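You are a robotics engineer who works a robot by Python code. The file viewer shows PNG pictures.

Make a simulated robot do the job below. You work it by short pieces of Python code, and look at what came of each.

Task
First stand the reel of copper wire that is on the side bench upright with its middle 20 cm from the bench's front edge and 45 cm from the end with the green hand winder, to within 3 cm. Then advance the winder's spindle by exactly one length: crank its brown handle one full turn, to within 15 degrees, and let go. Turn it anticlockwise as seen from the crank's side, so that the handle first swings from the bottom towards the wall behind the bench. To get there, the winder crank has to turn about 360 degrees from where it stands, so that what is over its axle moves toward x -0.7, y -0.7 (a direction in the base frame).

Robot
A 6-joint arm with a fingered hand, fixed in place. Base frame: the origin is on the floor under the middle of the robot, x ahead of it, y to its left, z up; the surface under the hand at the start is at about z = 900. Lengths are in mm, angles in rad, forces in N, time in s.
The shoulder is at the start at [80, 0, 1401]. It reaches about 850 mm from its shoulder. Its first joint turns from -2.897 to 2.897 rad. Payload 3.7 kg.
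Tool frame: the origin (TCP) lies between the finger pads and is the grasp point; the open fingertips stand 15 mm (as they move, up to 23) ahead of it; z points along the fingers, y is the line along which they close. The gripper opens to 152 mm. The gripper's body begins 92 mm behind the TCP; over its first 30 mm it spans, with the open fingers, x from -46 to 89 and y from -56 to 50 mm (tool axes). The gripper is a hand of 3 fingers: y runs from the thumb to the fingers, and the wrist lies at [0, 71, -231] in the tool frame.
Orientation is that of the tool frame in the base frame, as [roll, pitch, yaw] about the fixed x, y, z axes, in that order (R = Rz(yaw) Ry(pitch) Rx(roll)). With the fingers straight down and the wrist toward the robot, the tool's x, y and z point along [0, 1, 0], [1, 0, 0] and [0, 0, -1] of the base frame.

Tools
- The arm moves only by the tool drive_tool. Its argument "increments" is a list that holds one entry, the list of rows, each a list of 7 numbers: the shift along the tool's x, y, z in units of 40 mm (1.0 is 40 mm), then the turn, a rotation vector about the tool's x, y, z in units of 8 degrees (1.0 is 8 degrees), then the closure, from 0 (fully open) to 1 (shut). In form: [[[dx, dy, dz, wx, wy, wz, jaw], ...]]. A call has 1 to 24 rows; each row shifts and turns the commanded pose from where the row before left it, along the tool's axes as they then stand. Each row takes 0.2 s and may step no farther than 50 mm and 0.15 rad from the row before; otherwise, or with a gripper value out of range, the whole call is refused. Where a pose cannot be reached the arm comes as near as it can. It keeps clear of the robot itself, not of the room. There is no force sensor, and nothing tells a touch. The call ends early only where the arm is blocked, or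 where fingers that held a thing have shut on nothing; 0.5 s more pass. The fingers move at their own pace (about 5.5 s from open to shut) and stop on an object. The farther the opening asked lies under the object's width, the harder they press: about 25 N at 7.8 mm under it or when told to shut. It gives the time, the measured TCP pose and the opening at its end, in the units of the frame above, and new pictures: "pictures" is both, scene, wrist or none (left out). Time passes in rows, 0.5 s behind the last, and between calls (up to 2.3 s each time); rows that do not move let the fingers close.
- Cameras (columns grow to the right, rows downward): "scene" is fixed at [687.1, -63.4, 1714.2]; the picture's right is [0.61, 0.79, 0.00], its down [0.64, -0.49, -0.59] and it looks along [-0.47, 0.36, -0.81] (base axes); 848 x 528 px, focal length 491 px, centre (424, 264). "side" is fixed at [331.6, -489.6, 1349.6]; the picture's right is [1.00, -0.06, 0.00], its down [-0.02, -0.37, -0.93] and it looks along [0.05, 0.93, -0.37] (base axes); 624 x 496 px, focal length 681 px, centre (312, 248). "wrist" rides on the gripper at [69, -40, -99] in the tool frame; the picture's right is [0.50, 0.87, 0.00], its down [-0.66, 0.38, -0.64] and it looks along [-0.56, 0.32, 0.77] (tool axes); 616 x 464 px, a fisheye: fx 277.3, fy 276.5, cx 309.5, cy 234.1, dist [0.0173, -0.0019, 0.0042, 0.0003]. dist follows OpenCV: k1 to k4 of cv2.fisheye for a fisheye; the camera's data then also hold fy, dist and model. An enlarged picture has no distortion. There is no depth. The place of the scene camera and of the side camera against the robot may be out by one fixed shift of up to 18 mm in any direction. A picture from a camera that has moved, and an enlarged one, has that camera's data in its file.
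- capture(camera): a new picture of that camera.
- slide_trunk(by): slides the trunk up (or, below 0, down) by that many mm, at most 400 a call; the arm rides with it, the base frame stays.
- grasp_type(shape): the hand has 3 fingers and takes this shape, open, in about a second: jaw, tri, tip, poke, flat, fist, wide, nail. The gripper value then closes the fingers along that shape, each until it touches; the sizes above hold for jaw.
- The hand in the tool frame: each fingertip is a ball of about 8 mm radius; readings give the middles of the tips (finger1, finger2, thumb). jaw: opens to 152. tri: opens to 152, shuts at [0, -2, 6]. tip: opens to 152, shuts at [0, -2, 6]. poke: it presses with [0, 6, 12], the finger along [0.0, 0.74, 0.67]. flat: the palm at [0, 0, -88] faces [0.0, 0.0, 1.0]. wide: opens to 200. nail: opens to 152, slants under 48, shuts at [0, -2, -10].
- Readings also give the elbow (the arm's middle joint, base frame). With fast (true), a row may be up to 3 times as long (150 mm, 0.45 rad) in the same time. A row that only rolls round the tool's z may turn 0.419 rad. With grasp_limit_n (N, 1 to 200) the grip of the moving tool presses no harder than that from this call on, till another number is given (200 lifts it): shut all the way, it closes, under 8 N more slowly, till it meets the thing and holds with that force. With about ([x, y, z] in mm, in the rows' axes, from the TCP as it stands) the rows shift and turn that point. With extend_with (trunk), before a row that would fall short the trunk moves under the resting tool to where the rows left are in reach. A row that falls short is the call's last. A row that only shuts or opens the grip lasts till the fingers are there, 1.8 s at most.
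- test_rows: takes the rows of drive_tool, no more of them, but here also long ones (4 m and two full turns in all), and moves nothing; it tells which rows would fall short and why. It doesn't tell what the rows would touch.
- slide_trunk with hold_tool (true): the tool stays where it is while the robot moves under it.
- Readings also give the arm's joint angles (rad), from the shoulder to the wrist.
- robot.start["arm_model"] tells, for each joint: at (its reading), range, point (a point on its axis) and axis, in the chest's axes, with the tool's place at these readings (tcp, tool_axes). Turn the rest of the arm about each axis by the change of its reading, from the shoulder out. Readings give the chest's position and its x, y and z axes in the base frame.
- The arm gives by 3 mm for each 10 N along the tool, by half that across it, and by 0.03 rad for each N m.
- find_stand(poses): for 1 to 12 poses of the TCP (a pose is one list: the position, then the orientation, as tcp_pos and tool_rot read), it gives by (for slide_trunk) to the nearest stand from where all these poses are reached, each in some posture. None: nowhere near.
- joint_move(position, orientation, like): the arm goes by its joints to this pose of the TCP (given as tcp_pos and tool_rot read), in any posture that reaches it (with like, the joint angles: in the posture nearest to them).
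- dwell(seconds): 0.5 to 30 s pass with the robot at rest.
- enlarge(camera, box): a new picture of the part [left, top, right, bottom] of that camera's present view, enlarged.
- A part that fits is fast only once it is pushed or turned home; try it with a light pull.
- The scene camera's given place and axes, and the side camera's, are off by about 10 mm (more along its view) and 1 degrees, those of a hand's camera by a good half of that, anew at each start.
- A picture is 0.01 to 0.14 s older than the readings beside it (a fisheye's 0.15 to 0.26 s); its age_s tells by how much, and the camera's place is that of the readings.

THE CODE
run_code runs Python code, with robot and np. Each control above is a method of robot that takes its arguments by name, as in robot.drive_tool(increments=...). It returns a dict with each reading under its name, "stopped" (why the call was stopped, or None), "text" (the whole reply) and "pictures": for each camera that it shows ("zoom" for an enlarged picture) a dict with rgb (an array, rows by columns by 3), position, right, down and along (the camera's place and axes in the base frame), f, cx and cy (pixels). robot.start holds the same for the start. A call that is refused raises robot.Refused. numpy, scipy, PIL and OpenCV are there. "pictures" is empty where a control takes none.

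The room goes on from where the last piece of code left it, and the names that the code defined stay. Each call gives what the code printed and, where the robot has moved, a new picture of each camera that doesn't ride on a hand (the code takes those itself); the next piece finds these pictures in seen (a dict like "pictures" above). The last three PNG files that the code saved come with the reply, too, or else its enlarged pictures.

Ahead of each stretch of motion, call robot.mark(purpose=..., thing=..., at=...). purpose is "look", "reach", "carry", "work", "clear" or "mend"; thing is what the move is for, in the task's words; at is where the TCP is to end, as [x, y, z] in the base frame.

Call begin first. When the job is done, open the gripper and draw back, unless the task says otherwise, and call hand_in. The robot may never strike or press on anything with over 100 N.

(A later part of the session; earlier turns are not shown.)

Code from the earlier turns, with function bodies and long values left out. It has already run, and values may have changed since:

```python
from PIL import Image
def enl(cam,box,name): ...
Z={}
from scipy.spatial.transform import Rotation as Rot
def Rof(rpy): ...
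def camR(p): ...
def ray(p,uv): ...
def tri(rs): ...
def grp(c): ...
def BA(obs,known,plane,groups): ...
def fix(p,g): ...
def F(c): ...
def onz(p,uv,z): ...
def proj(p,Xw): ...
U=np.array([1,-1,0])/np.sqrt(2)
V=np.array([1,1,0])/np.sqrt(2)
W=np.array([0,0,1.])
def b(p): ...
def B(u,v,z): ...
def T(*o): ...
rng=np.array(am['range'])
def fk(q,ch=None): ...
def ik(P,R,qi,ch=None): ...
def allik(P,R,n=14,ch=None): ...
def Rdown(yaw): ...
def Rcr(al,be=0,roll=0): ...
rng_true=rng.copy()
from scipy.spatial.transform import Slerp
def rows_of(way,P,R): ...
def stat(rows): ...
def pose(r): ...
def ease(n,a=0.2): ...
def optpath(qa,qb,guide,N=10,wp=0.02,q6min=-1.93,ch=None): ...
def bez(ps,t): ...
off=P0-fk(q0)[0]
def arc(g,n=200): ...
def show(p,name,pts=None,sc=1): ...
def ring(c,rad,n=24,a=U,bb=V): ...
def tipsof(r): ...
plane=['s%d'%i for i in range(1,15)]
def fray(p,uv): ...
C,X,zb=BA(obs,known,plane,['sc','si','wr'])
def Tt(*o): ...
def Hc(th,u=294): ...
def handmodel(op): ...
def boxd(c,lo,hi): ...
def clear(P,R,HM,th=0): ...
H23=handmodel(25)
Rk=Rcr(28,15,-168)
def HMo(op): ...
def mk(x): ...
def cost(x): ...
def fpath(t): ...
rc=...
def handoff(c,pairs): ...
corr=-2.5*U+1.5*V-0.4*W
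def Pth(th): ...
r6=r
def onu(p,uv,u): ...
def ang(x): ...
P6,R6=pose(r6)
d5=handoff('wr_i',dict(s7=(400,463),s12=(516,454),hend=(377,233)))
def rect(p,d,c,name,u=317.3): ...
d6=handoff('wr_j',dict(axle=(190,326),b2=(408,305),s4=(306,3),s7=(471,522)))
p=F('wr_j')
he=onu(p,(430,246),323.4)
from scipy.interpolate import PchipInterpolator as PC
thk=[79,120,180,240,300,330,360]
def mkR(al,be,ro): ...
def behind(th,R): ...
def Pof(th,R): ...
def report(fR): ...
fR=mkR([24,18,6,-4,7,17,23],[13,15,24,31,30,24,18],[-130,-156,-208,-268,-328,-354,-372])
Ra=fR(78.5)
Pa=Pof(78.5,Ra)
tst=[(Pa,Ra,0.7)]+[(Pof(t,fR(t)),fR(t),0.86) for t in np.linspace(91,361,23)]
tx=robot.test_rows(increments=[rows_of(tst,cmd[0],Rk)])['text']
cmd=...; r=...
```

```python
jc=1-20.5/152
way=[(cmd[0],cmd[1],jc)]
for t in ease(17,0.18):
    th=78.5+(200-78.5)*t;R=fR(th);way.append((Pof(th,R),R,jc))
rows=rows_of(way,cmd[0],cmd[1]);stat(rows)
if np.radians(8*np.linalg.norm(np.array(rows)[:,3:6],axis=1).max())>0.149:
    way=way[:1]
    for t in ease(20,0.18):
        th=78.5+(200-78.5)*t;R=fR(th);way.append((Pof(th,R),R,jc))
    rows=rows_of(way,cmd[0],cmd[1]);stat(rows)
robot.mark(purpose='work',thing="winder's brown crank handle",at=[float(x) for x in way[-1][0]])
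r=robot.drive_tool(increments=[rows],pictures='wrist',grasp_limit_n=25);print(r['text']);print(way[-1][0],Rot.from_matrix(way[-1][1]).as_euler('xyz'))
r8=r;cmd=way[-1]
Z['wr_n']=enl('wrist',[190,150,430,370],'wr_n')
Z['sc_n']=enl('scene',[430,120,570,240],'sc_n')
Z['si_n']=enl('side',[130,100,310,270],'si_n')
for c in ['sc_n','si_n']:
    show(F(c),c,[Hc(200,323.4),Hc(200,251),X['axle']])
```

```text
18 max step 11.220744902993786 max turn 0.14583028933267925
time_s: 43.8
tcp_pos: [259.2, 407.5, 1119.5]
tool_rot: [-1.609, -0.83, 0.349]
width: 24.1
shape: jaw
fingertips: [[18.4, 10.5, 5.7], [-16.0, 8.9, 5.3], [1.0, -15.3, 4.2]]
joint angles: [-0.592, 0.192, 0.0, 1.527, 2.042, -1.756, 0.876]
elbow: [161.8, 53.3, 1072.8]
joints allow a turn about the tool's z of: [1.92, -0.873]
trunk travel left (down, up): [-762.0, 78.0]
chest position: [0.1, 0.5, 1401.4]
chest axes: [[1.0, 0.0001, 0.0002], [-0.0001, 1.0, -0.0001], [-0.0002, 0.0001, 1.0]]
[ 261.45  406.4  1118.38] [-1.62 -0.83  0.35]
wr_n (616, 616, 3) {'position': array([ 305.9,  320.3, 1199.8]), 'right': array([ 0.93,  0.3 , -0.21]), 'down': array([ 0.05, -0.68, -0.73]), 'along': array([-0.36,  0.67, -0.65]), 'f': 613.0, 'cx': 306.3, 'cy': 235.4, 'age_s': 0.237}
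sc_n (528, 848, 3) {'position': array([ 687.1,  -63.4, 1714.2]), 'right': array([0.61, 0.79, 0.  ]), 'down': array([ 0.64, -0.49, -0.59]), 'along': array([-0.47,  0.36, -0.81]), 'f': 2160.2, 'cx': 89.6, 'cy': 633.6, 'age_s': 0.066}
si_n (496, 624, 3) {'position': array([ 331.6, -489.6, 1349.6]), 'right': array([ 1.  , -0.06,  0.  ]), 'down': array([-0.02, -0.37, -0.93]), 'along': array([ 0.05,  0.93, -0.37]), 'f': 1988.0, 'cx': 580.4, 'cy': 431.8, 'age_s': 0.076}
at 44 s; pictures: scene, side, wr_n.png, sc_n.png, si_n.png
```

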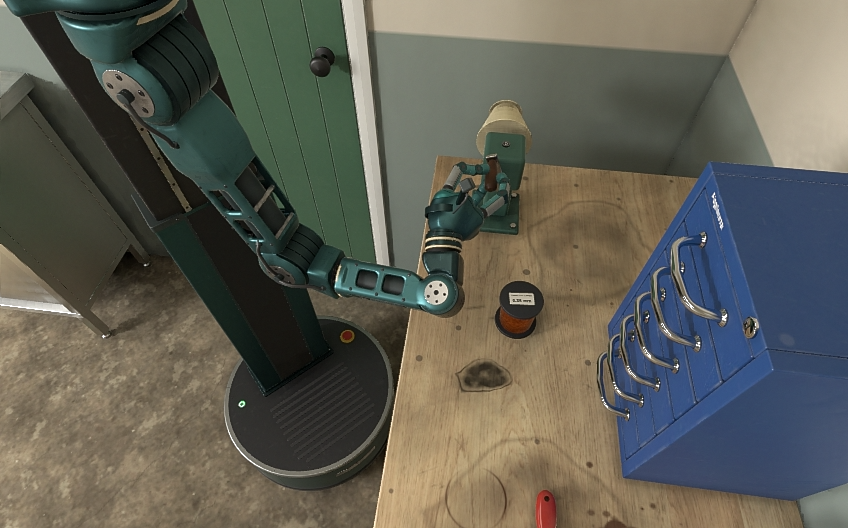

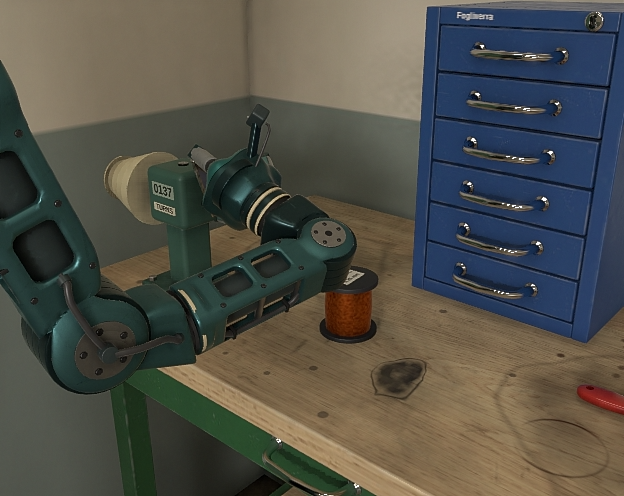

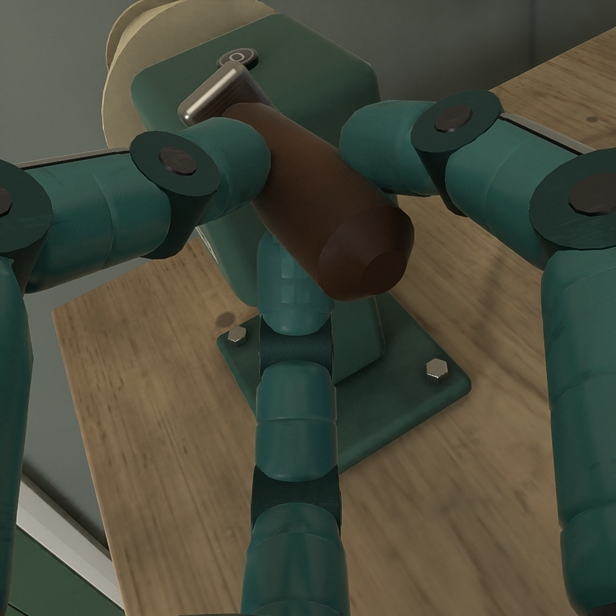

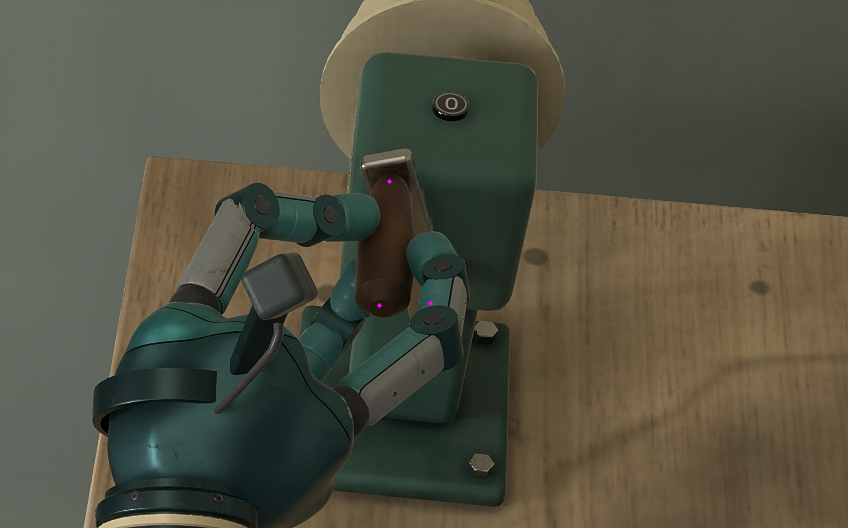

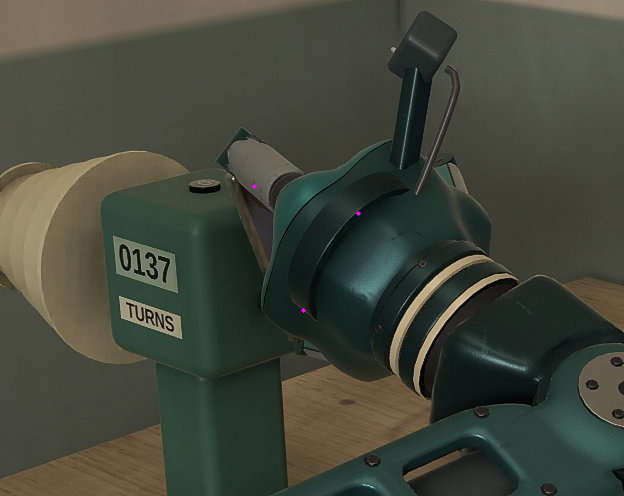

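```python
way=[]
for t in ease(24,0.15):
    th=200+(361-200)*t;R=fR(min(th,360));way.append((Pof(th,R),R,jc))
rows=rows_of(way,cmd[0],cmd[1]);stat(rows)
robot.mark(purpose='work',thing="winder's brown crank handle",at=[float(x) for x in way[-1][0]])
r=robot.drive_tool(increments=[rows],pictures='wrist');print(r['text']);print(way[-1][0],Rot.from_matrix(way[-1][1]).as_euler('xyz'))
r9=r;cmd=way[-1]
Z['wr_o']=enl('wrist',[190,150,430,370],'wr_o')
Z['sc_o']=enl('scene',[455,165,545,253],'sc_o')
Z['si_o']=enl('side',[130,150,310,310],'si_o')
for c in ['sc_o','si_o']:
    show(F(c),c,[X['hend'],X['hbase'],X['axle']])
```

```text
24 max step 10.159027210320236 max turn 0.14354628250267532
time_s: 49.2
tcp_pos: [280.4, 425.0, 978.9]
tool_rot: [1.977, 0.202, -2.586]
width: 24.7
shape: jaw
fingertips: [[13.2, 8.1, 4.1], [-16.3, 9.3, 2.9], [0.0, -18.2, 6.2]]
joint angles: [-0.75, 0.23, 0.0, 1.684, 0.419, -1.62, -1.339]
elbow: [161.2, 77.3, 1077.4]
joints allow a turn about the tool's z of: [0.873, -1.396]
trunk travel left (down, up): [-762.0, 78.0]
chest position: [-0.5, -1.6, 1400.5]
chest axes: [[1.0, 0.0, 0.0003], [0.0, 1.0, 0.0011], [-0.0003, -0.0011, 1.0]]
[280.63 425.71 978.88] [ 1.98  0.19 -2.59]
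wr_o (616, 616, 3) {'position': array([278.4, 298.8, 969.4]), 'right': array([-0.73, -0.05,  0.68]), 'down': array([ 0.68, -0.1 ,  0.72]), 'along': array([0.03, 0.99, 0.11]), 'f': 613.0, 'cx': 306.3, 'cy': 235.4, 'age_s': 0.248}
sc_o (528, 848, 3) {'position': array([ 687.1,  -63.4, 1714.2]), 'right': array([0.61, 0.79, 0.  ]), 'down': array([ 0.64, -0.49, -0.59]), 'along': array([-0.47,  0.36, -0.81]), 'f': 2945.8, 'cx': -32.0, 'cy': 594.0, 'age_s': 0.077}
si_o (496, 624, 3) {'position': array([ 331.6, -489.6, 1349.6]), 'right': array([ 1.  , -0.06,  0.  ]), 'down': array([-0.02, -0.37, -0.93]), 'along': array([ 0.05,  0.93, -0.37]), 'f': 2112.3, 'cx': 597.2, 'cy': 303.8, 'age_s': 0.087}
at 49 s; pictures: scene, side, wr_o.png, sc_o.png, si_o.png
```

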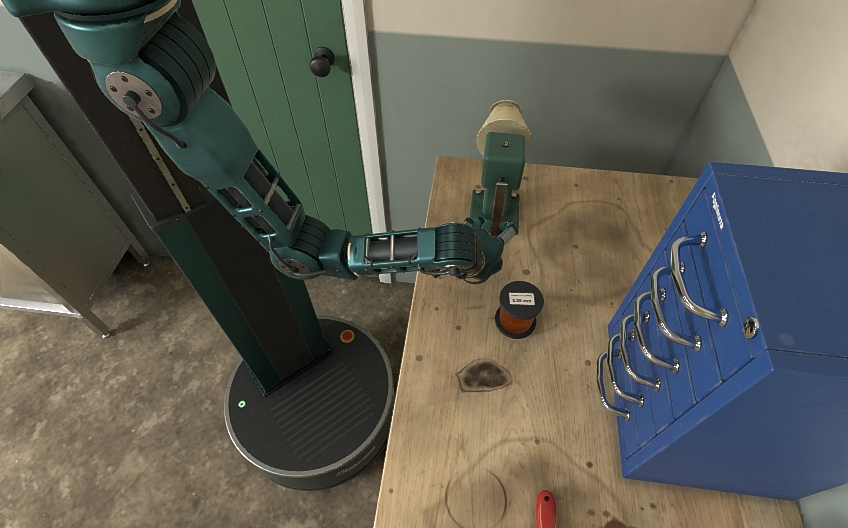

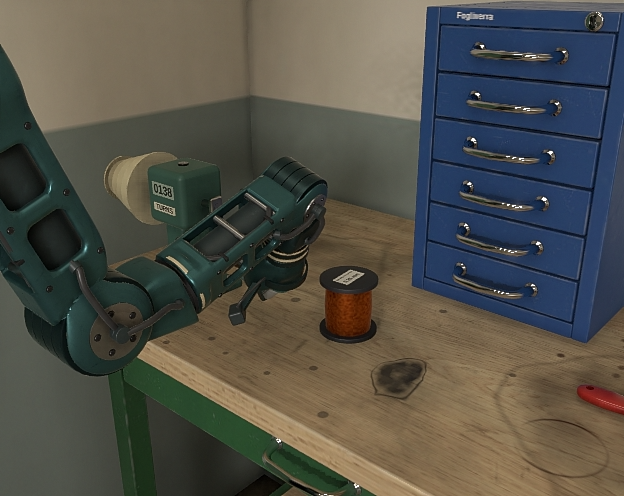

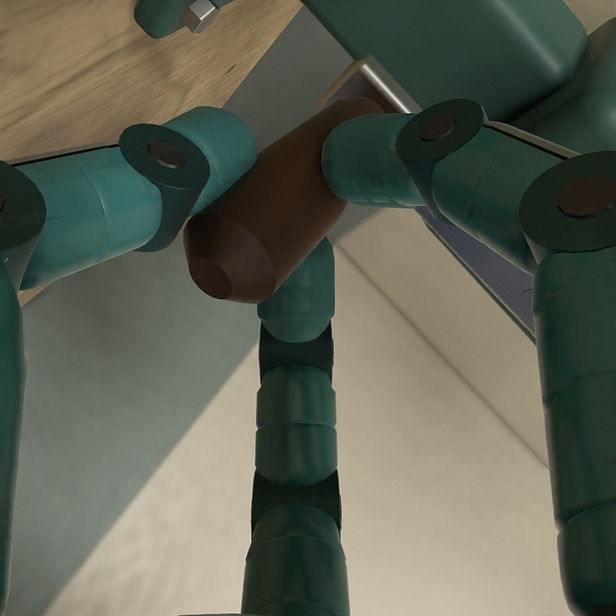

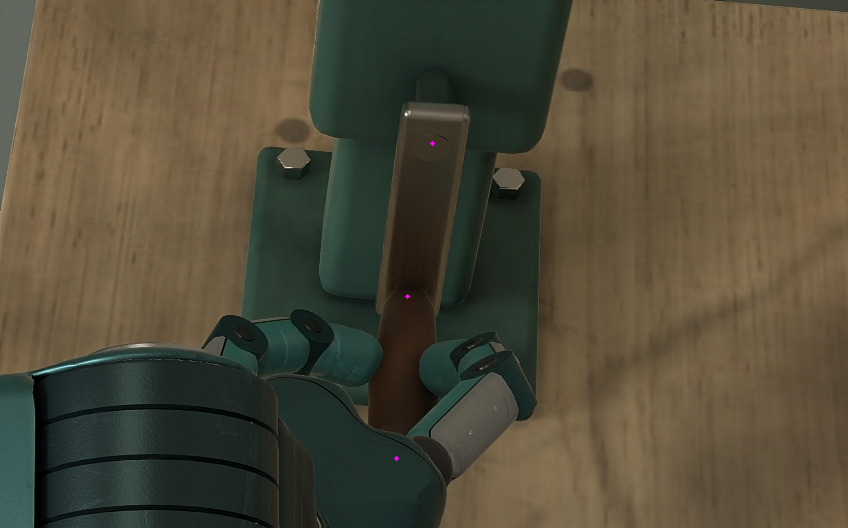

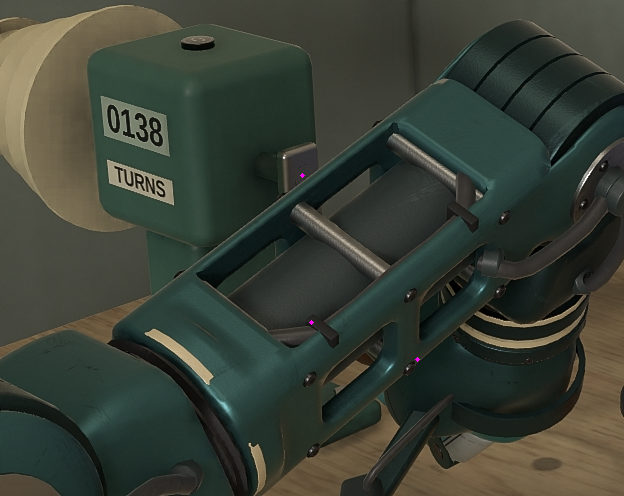

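```python
Pe,Re=cmd[0],cmd[1]
g=arc(lambda t:bez([Pe,Pe+40*U-10*V+20*W,Pe+62*U-30*V+45*W,Pe+85*U-45*V+85*W],t))
cl=np.array([clear(g(t)-corr,Re,HMo(72),361) for t in np.linspace(0,1,16)]);print(cl)
jo=1-72/152
way=[(Pe,Re,jo)]+[(g(t),Re,jo) for t in ease(9,0.3)]
rows=rows_of(way,Pe,Re);stat(rows)
tx=robot.test_rows(increments=[rows])['text'];print(tx)
if 'every row' in tx and cl.min()>7:
    robot.mark(purpose='clear',thing="winder's brown crank handle",at=[float(x) for x in way[-1][0]])
    r=robot.drive_tool(increments=[rows],pictures='wrist');print(r['text'])
    show(r['pictures']['wrist'],'w_end',None,1.5)
```

```text
[[ 30.31  25.98  15.69  18.69 165.33]
 [ 30.32  29.89  23.18  14.65 163.2 ]
 [ 31.41  34.07  30.44  11.28 161.74]
 [ 33.7   38.5   37.45  10.76 160.97]
 [ 37.24  43.21  44.18  13.23 160.85]
 [ 37.77  48.2   50.62  17.7  161.33]
 [ 37.74  53.45  56.75  23.11 162.35]
 [ 38.13  58.97  62.58  28.83 163.83]
 [ 39.18  64.75  68.13  34.64 165.69]
 [ 40.94  70.76  73.39  40.63 167.84]
 [ 43.76  77.01  78.41  46.87 170.19]
 [ 47.44  83.45  83.2   53.38 172.69]
 [ 51.5   90.09  87.8   60.13 175.25]
 [ 55.92  96.9   92.23  67.09 177.84]
 [ 60.74 103.87  96.52  74.23 180.41]
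 [ 65.8  110.98 100.69  81.52 182.92]]
10 max step 20.588103114534526 max turn 0.0
would fall short: row 10 (row 10: joint 5 at its end (1 is at the shoulder); short by 5.0 mm and 0.0 rad; the last pose is in reach with the trunk moved by 50.0 mm; with extend_with the robot looks for a place from which the rows are in reach)
fingertips at the last pose, as now bent (base frame): [[291.0, 332.0, 1067.0], [316.0, 347.0, 1074.0], [311.0, 335.0, 1045.0]]
at 49 s; pictures: scene, side
```

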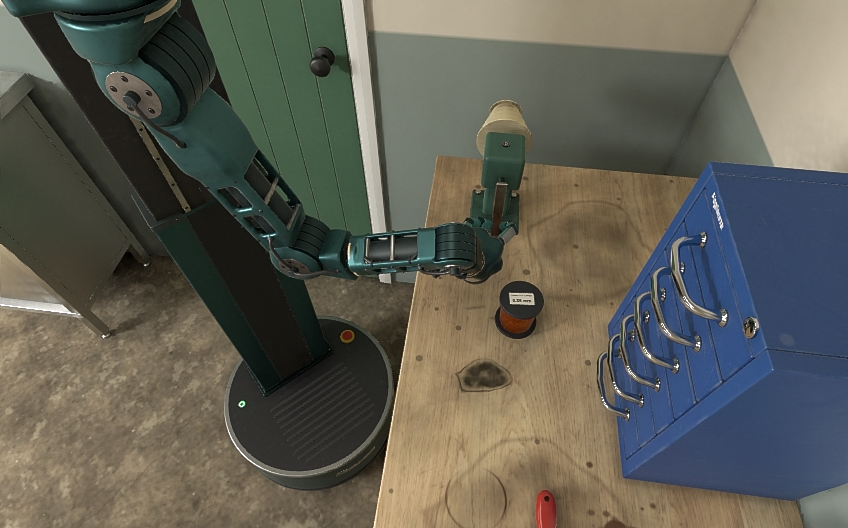

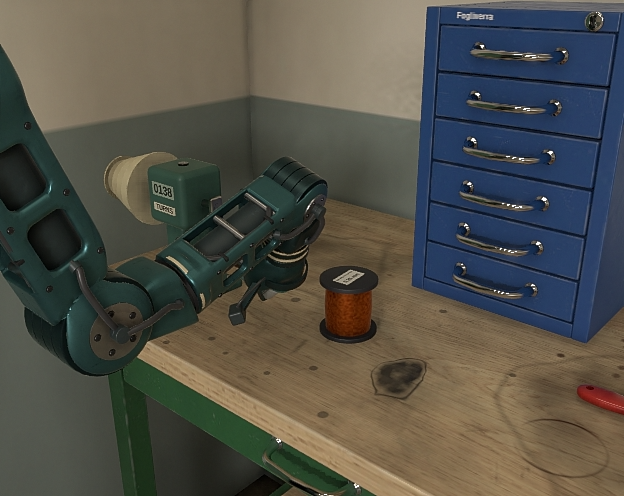

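```python
g=arc(lambda t:bez([Pe,Pe+45*U-10*V+20*W,Pe+70*U-28*V+55*W,Pe+90*U-35*V+115*W],t))
def fo(t):
    k=np.clip((t-0.25)/0.75,0,1);return g(t),Rcr(23-18*k,18+6*k,-372),72+48*t
cl=np.array([clear(fo(t)[0]-corr,fo(t)[1],HMo(fo(t)[2]),361) for t in np.linspace(0,1,16)]);print(cl.min(0),cl[-1])
way=[(Pe,Re,jo)]+[(fo(t)[0],fo(t)[1],1-fo(t)[2]/152) for t in ease(10,0.3)]
rows=rows_of(way,Pe,Re);stat(rows)
tx=robot.test_rows(increments=[rows])['text'];print(tx)
if 'every row' in tx and cl.min()>7:
    robot.mark(purpose='clear',thing="winder's brown crank handle",at=[float(x) for x in way[-1][0]])
    r=robot.drive_tool(increments=[rows],pictures='wrist');print(r['text'])
    show(fix(r['pictures']['wrist'],'wr'),'w_end',[X['hend'],X['hbase'],X['axle'],X['b2'],X['b3']],1.5)
    Z['si_z']=enl('side',[120,140,420,370],'si_z')
    show(F('si_z'),'si_z',[X['hend'],X['hbase'],X['axle']]+ring(B(450,200,978.5),39.5))
```

```text
[ 30.03  25.98  15.69  14.17 157.9 ] [ 61.22 117.28  95.5   75.94 165.68]
11 max step 22.15096227676485 max turn 0.0630758097170619
every row is in reach
fingertips at the last pose, as now bent (base frame): [[302.0, 336.0, 1098.0], [330.0, 346.0, 1105.0], [320.0, 343.0, 1075.0]]
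time_s: 53.0
tcp_pos: [318.3, 337.6, 1094.2]
tool_rot: [1.663, 0.211, -2.755]
width: 117.1
shape: jaw
fingertips: [[58.5, 34.0, 6.6], [-59.1, 34.6, 5.9], [0.1, -67.3, 8.0]]
joint angles: [-0.382, 0.164, 0.0, 1.983, 0.817, -1.829, -1.311]
elbow: [163.3, 36.0, 1069.9]
joints allow a turn about the tool's z of: [0.349, -1.396]
trunk travel left (down, up): [-762.0, 78.0]
chest position: [1.3, -0.1, 1401.1]
chest axes: [[1.0, 0.0, -0.0001], [0.0, 1.0, -0.0001], [0.0001, 0.0001, 1.0]]
si_z (496, 624, 3) {'position': array([ 331.6, -489.6, 1349.6]), 'right': array([ 1.  , -0.06,  0.  ]), 'down': array([-0.02, -0.37, -0.93]), 'along': array([ 0.05,  0.93, -0.37]), 'f': 1417.3, 'cx': 399.4, 'cy': 233.4, 'age_s': 0.071}
at 53 s; pictures: scene, side, w_end.png, si_z.png
```

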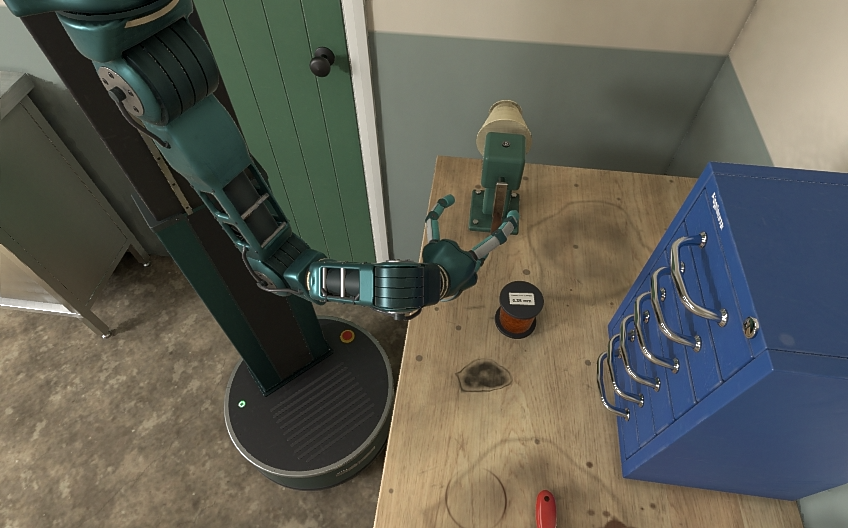

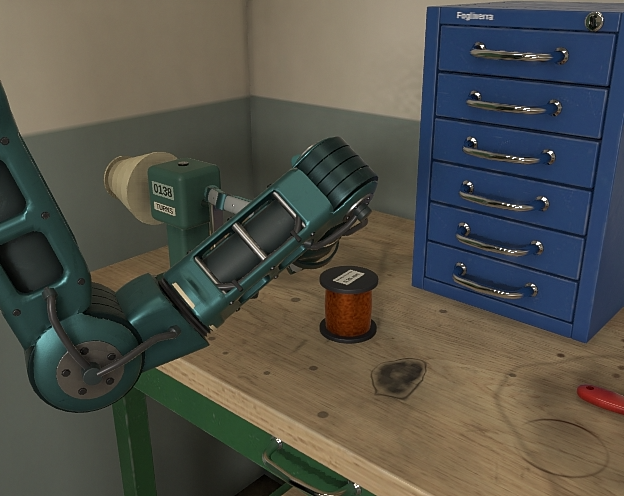

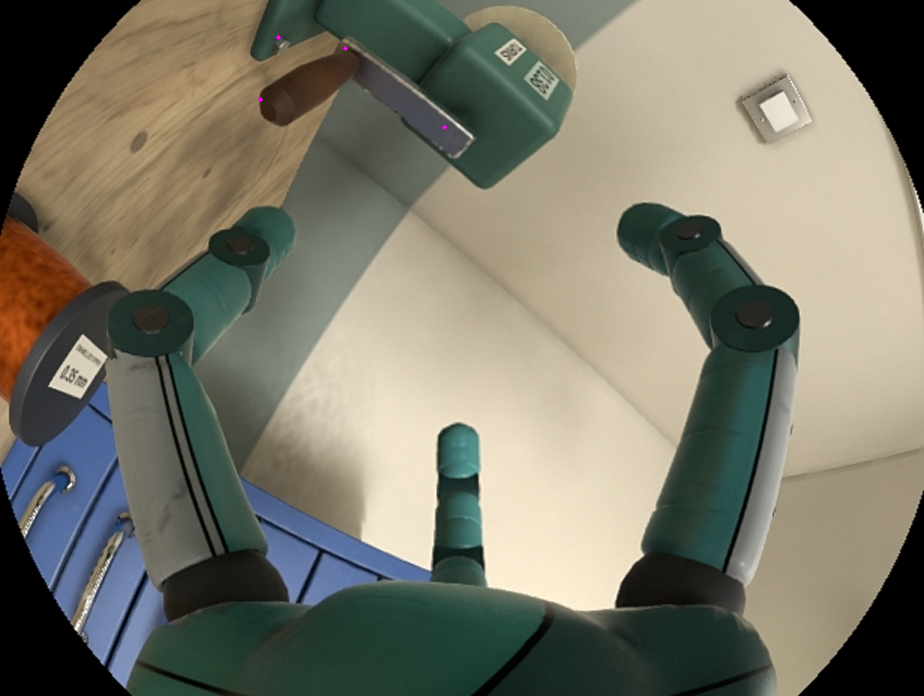

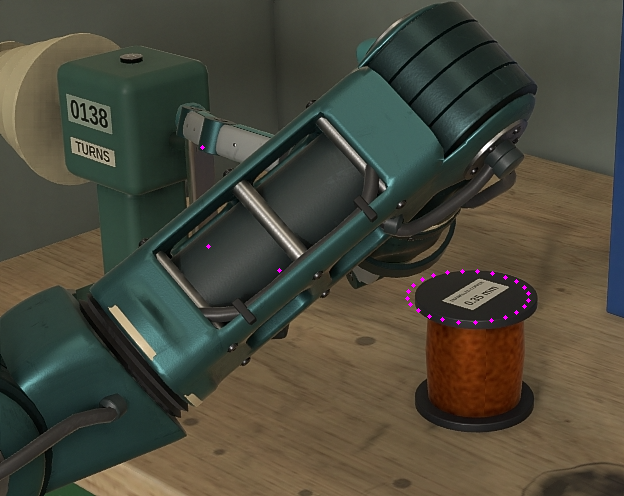

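```python
a=enl('scene',[455,165,545,253],'fa');c=enl('scene',[470,255,570,345],'fc')
Image.fromarray(np.hstack([Z['sc_k']['rgb'][:,200:620],a['rgb'][:,200:620]])).save('cmp.png')
show(fix(c,'sc'),'fc',ring(B(450,200,978.5),39.5)+[B(450,200,978.5),rc])
```

```text
fa (528, 848, 3) {'position': array([ 687.1,  -63.4, 1714.2]), 'right': array([0.61, 0.79, 0.  ]), 'down': array([ 0.64, -0.49, -0.59]), 'along': array([-0.47,  0.36, -0.81]), 'f': 2945.8, 'cx': -32.0, 'cy': 594.0, 'age_s': 0.061}
fc (528, 848, 3) {'position': array([ 687.1,  -63.4, 1714.2]), 'right': array([0.61, 0.79, 0.  ]), 'down': array([ 0.64, -0.49, -0.59]), 'along': array([-0.47,  0.36, -0.81]), 'f': 2880.3, 'cx': -139.2, 'cy': 52.8, 'age_s': 0.061}
at 53 s; pictures: fa.png, cmp.png, fc.png
```

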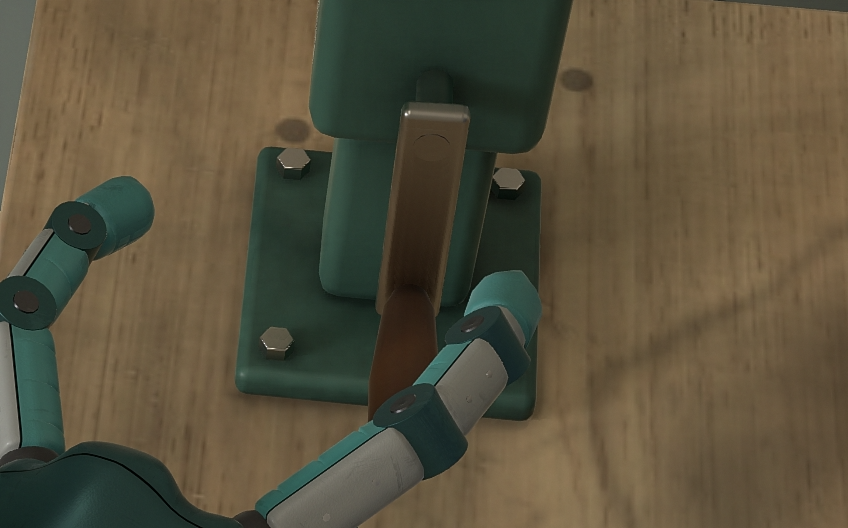

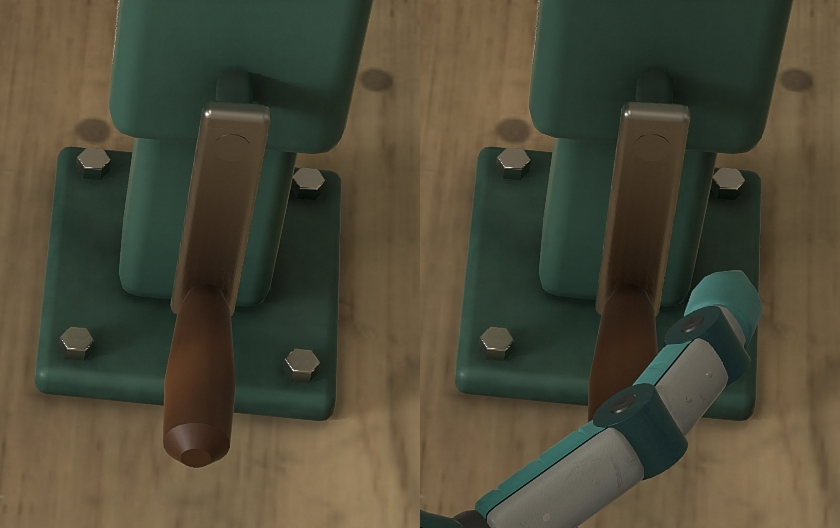

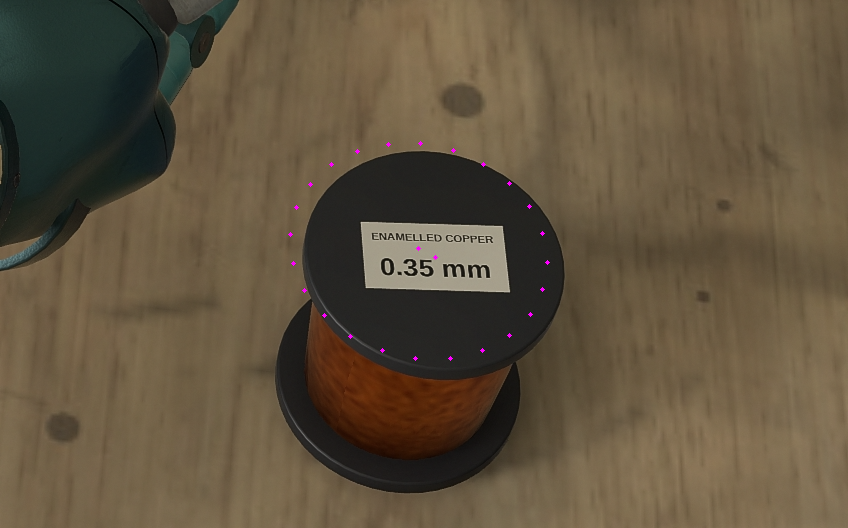

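Request:
hand_in()

```text
Handed in.
```

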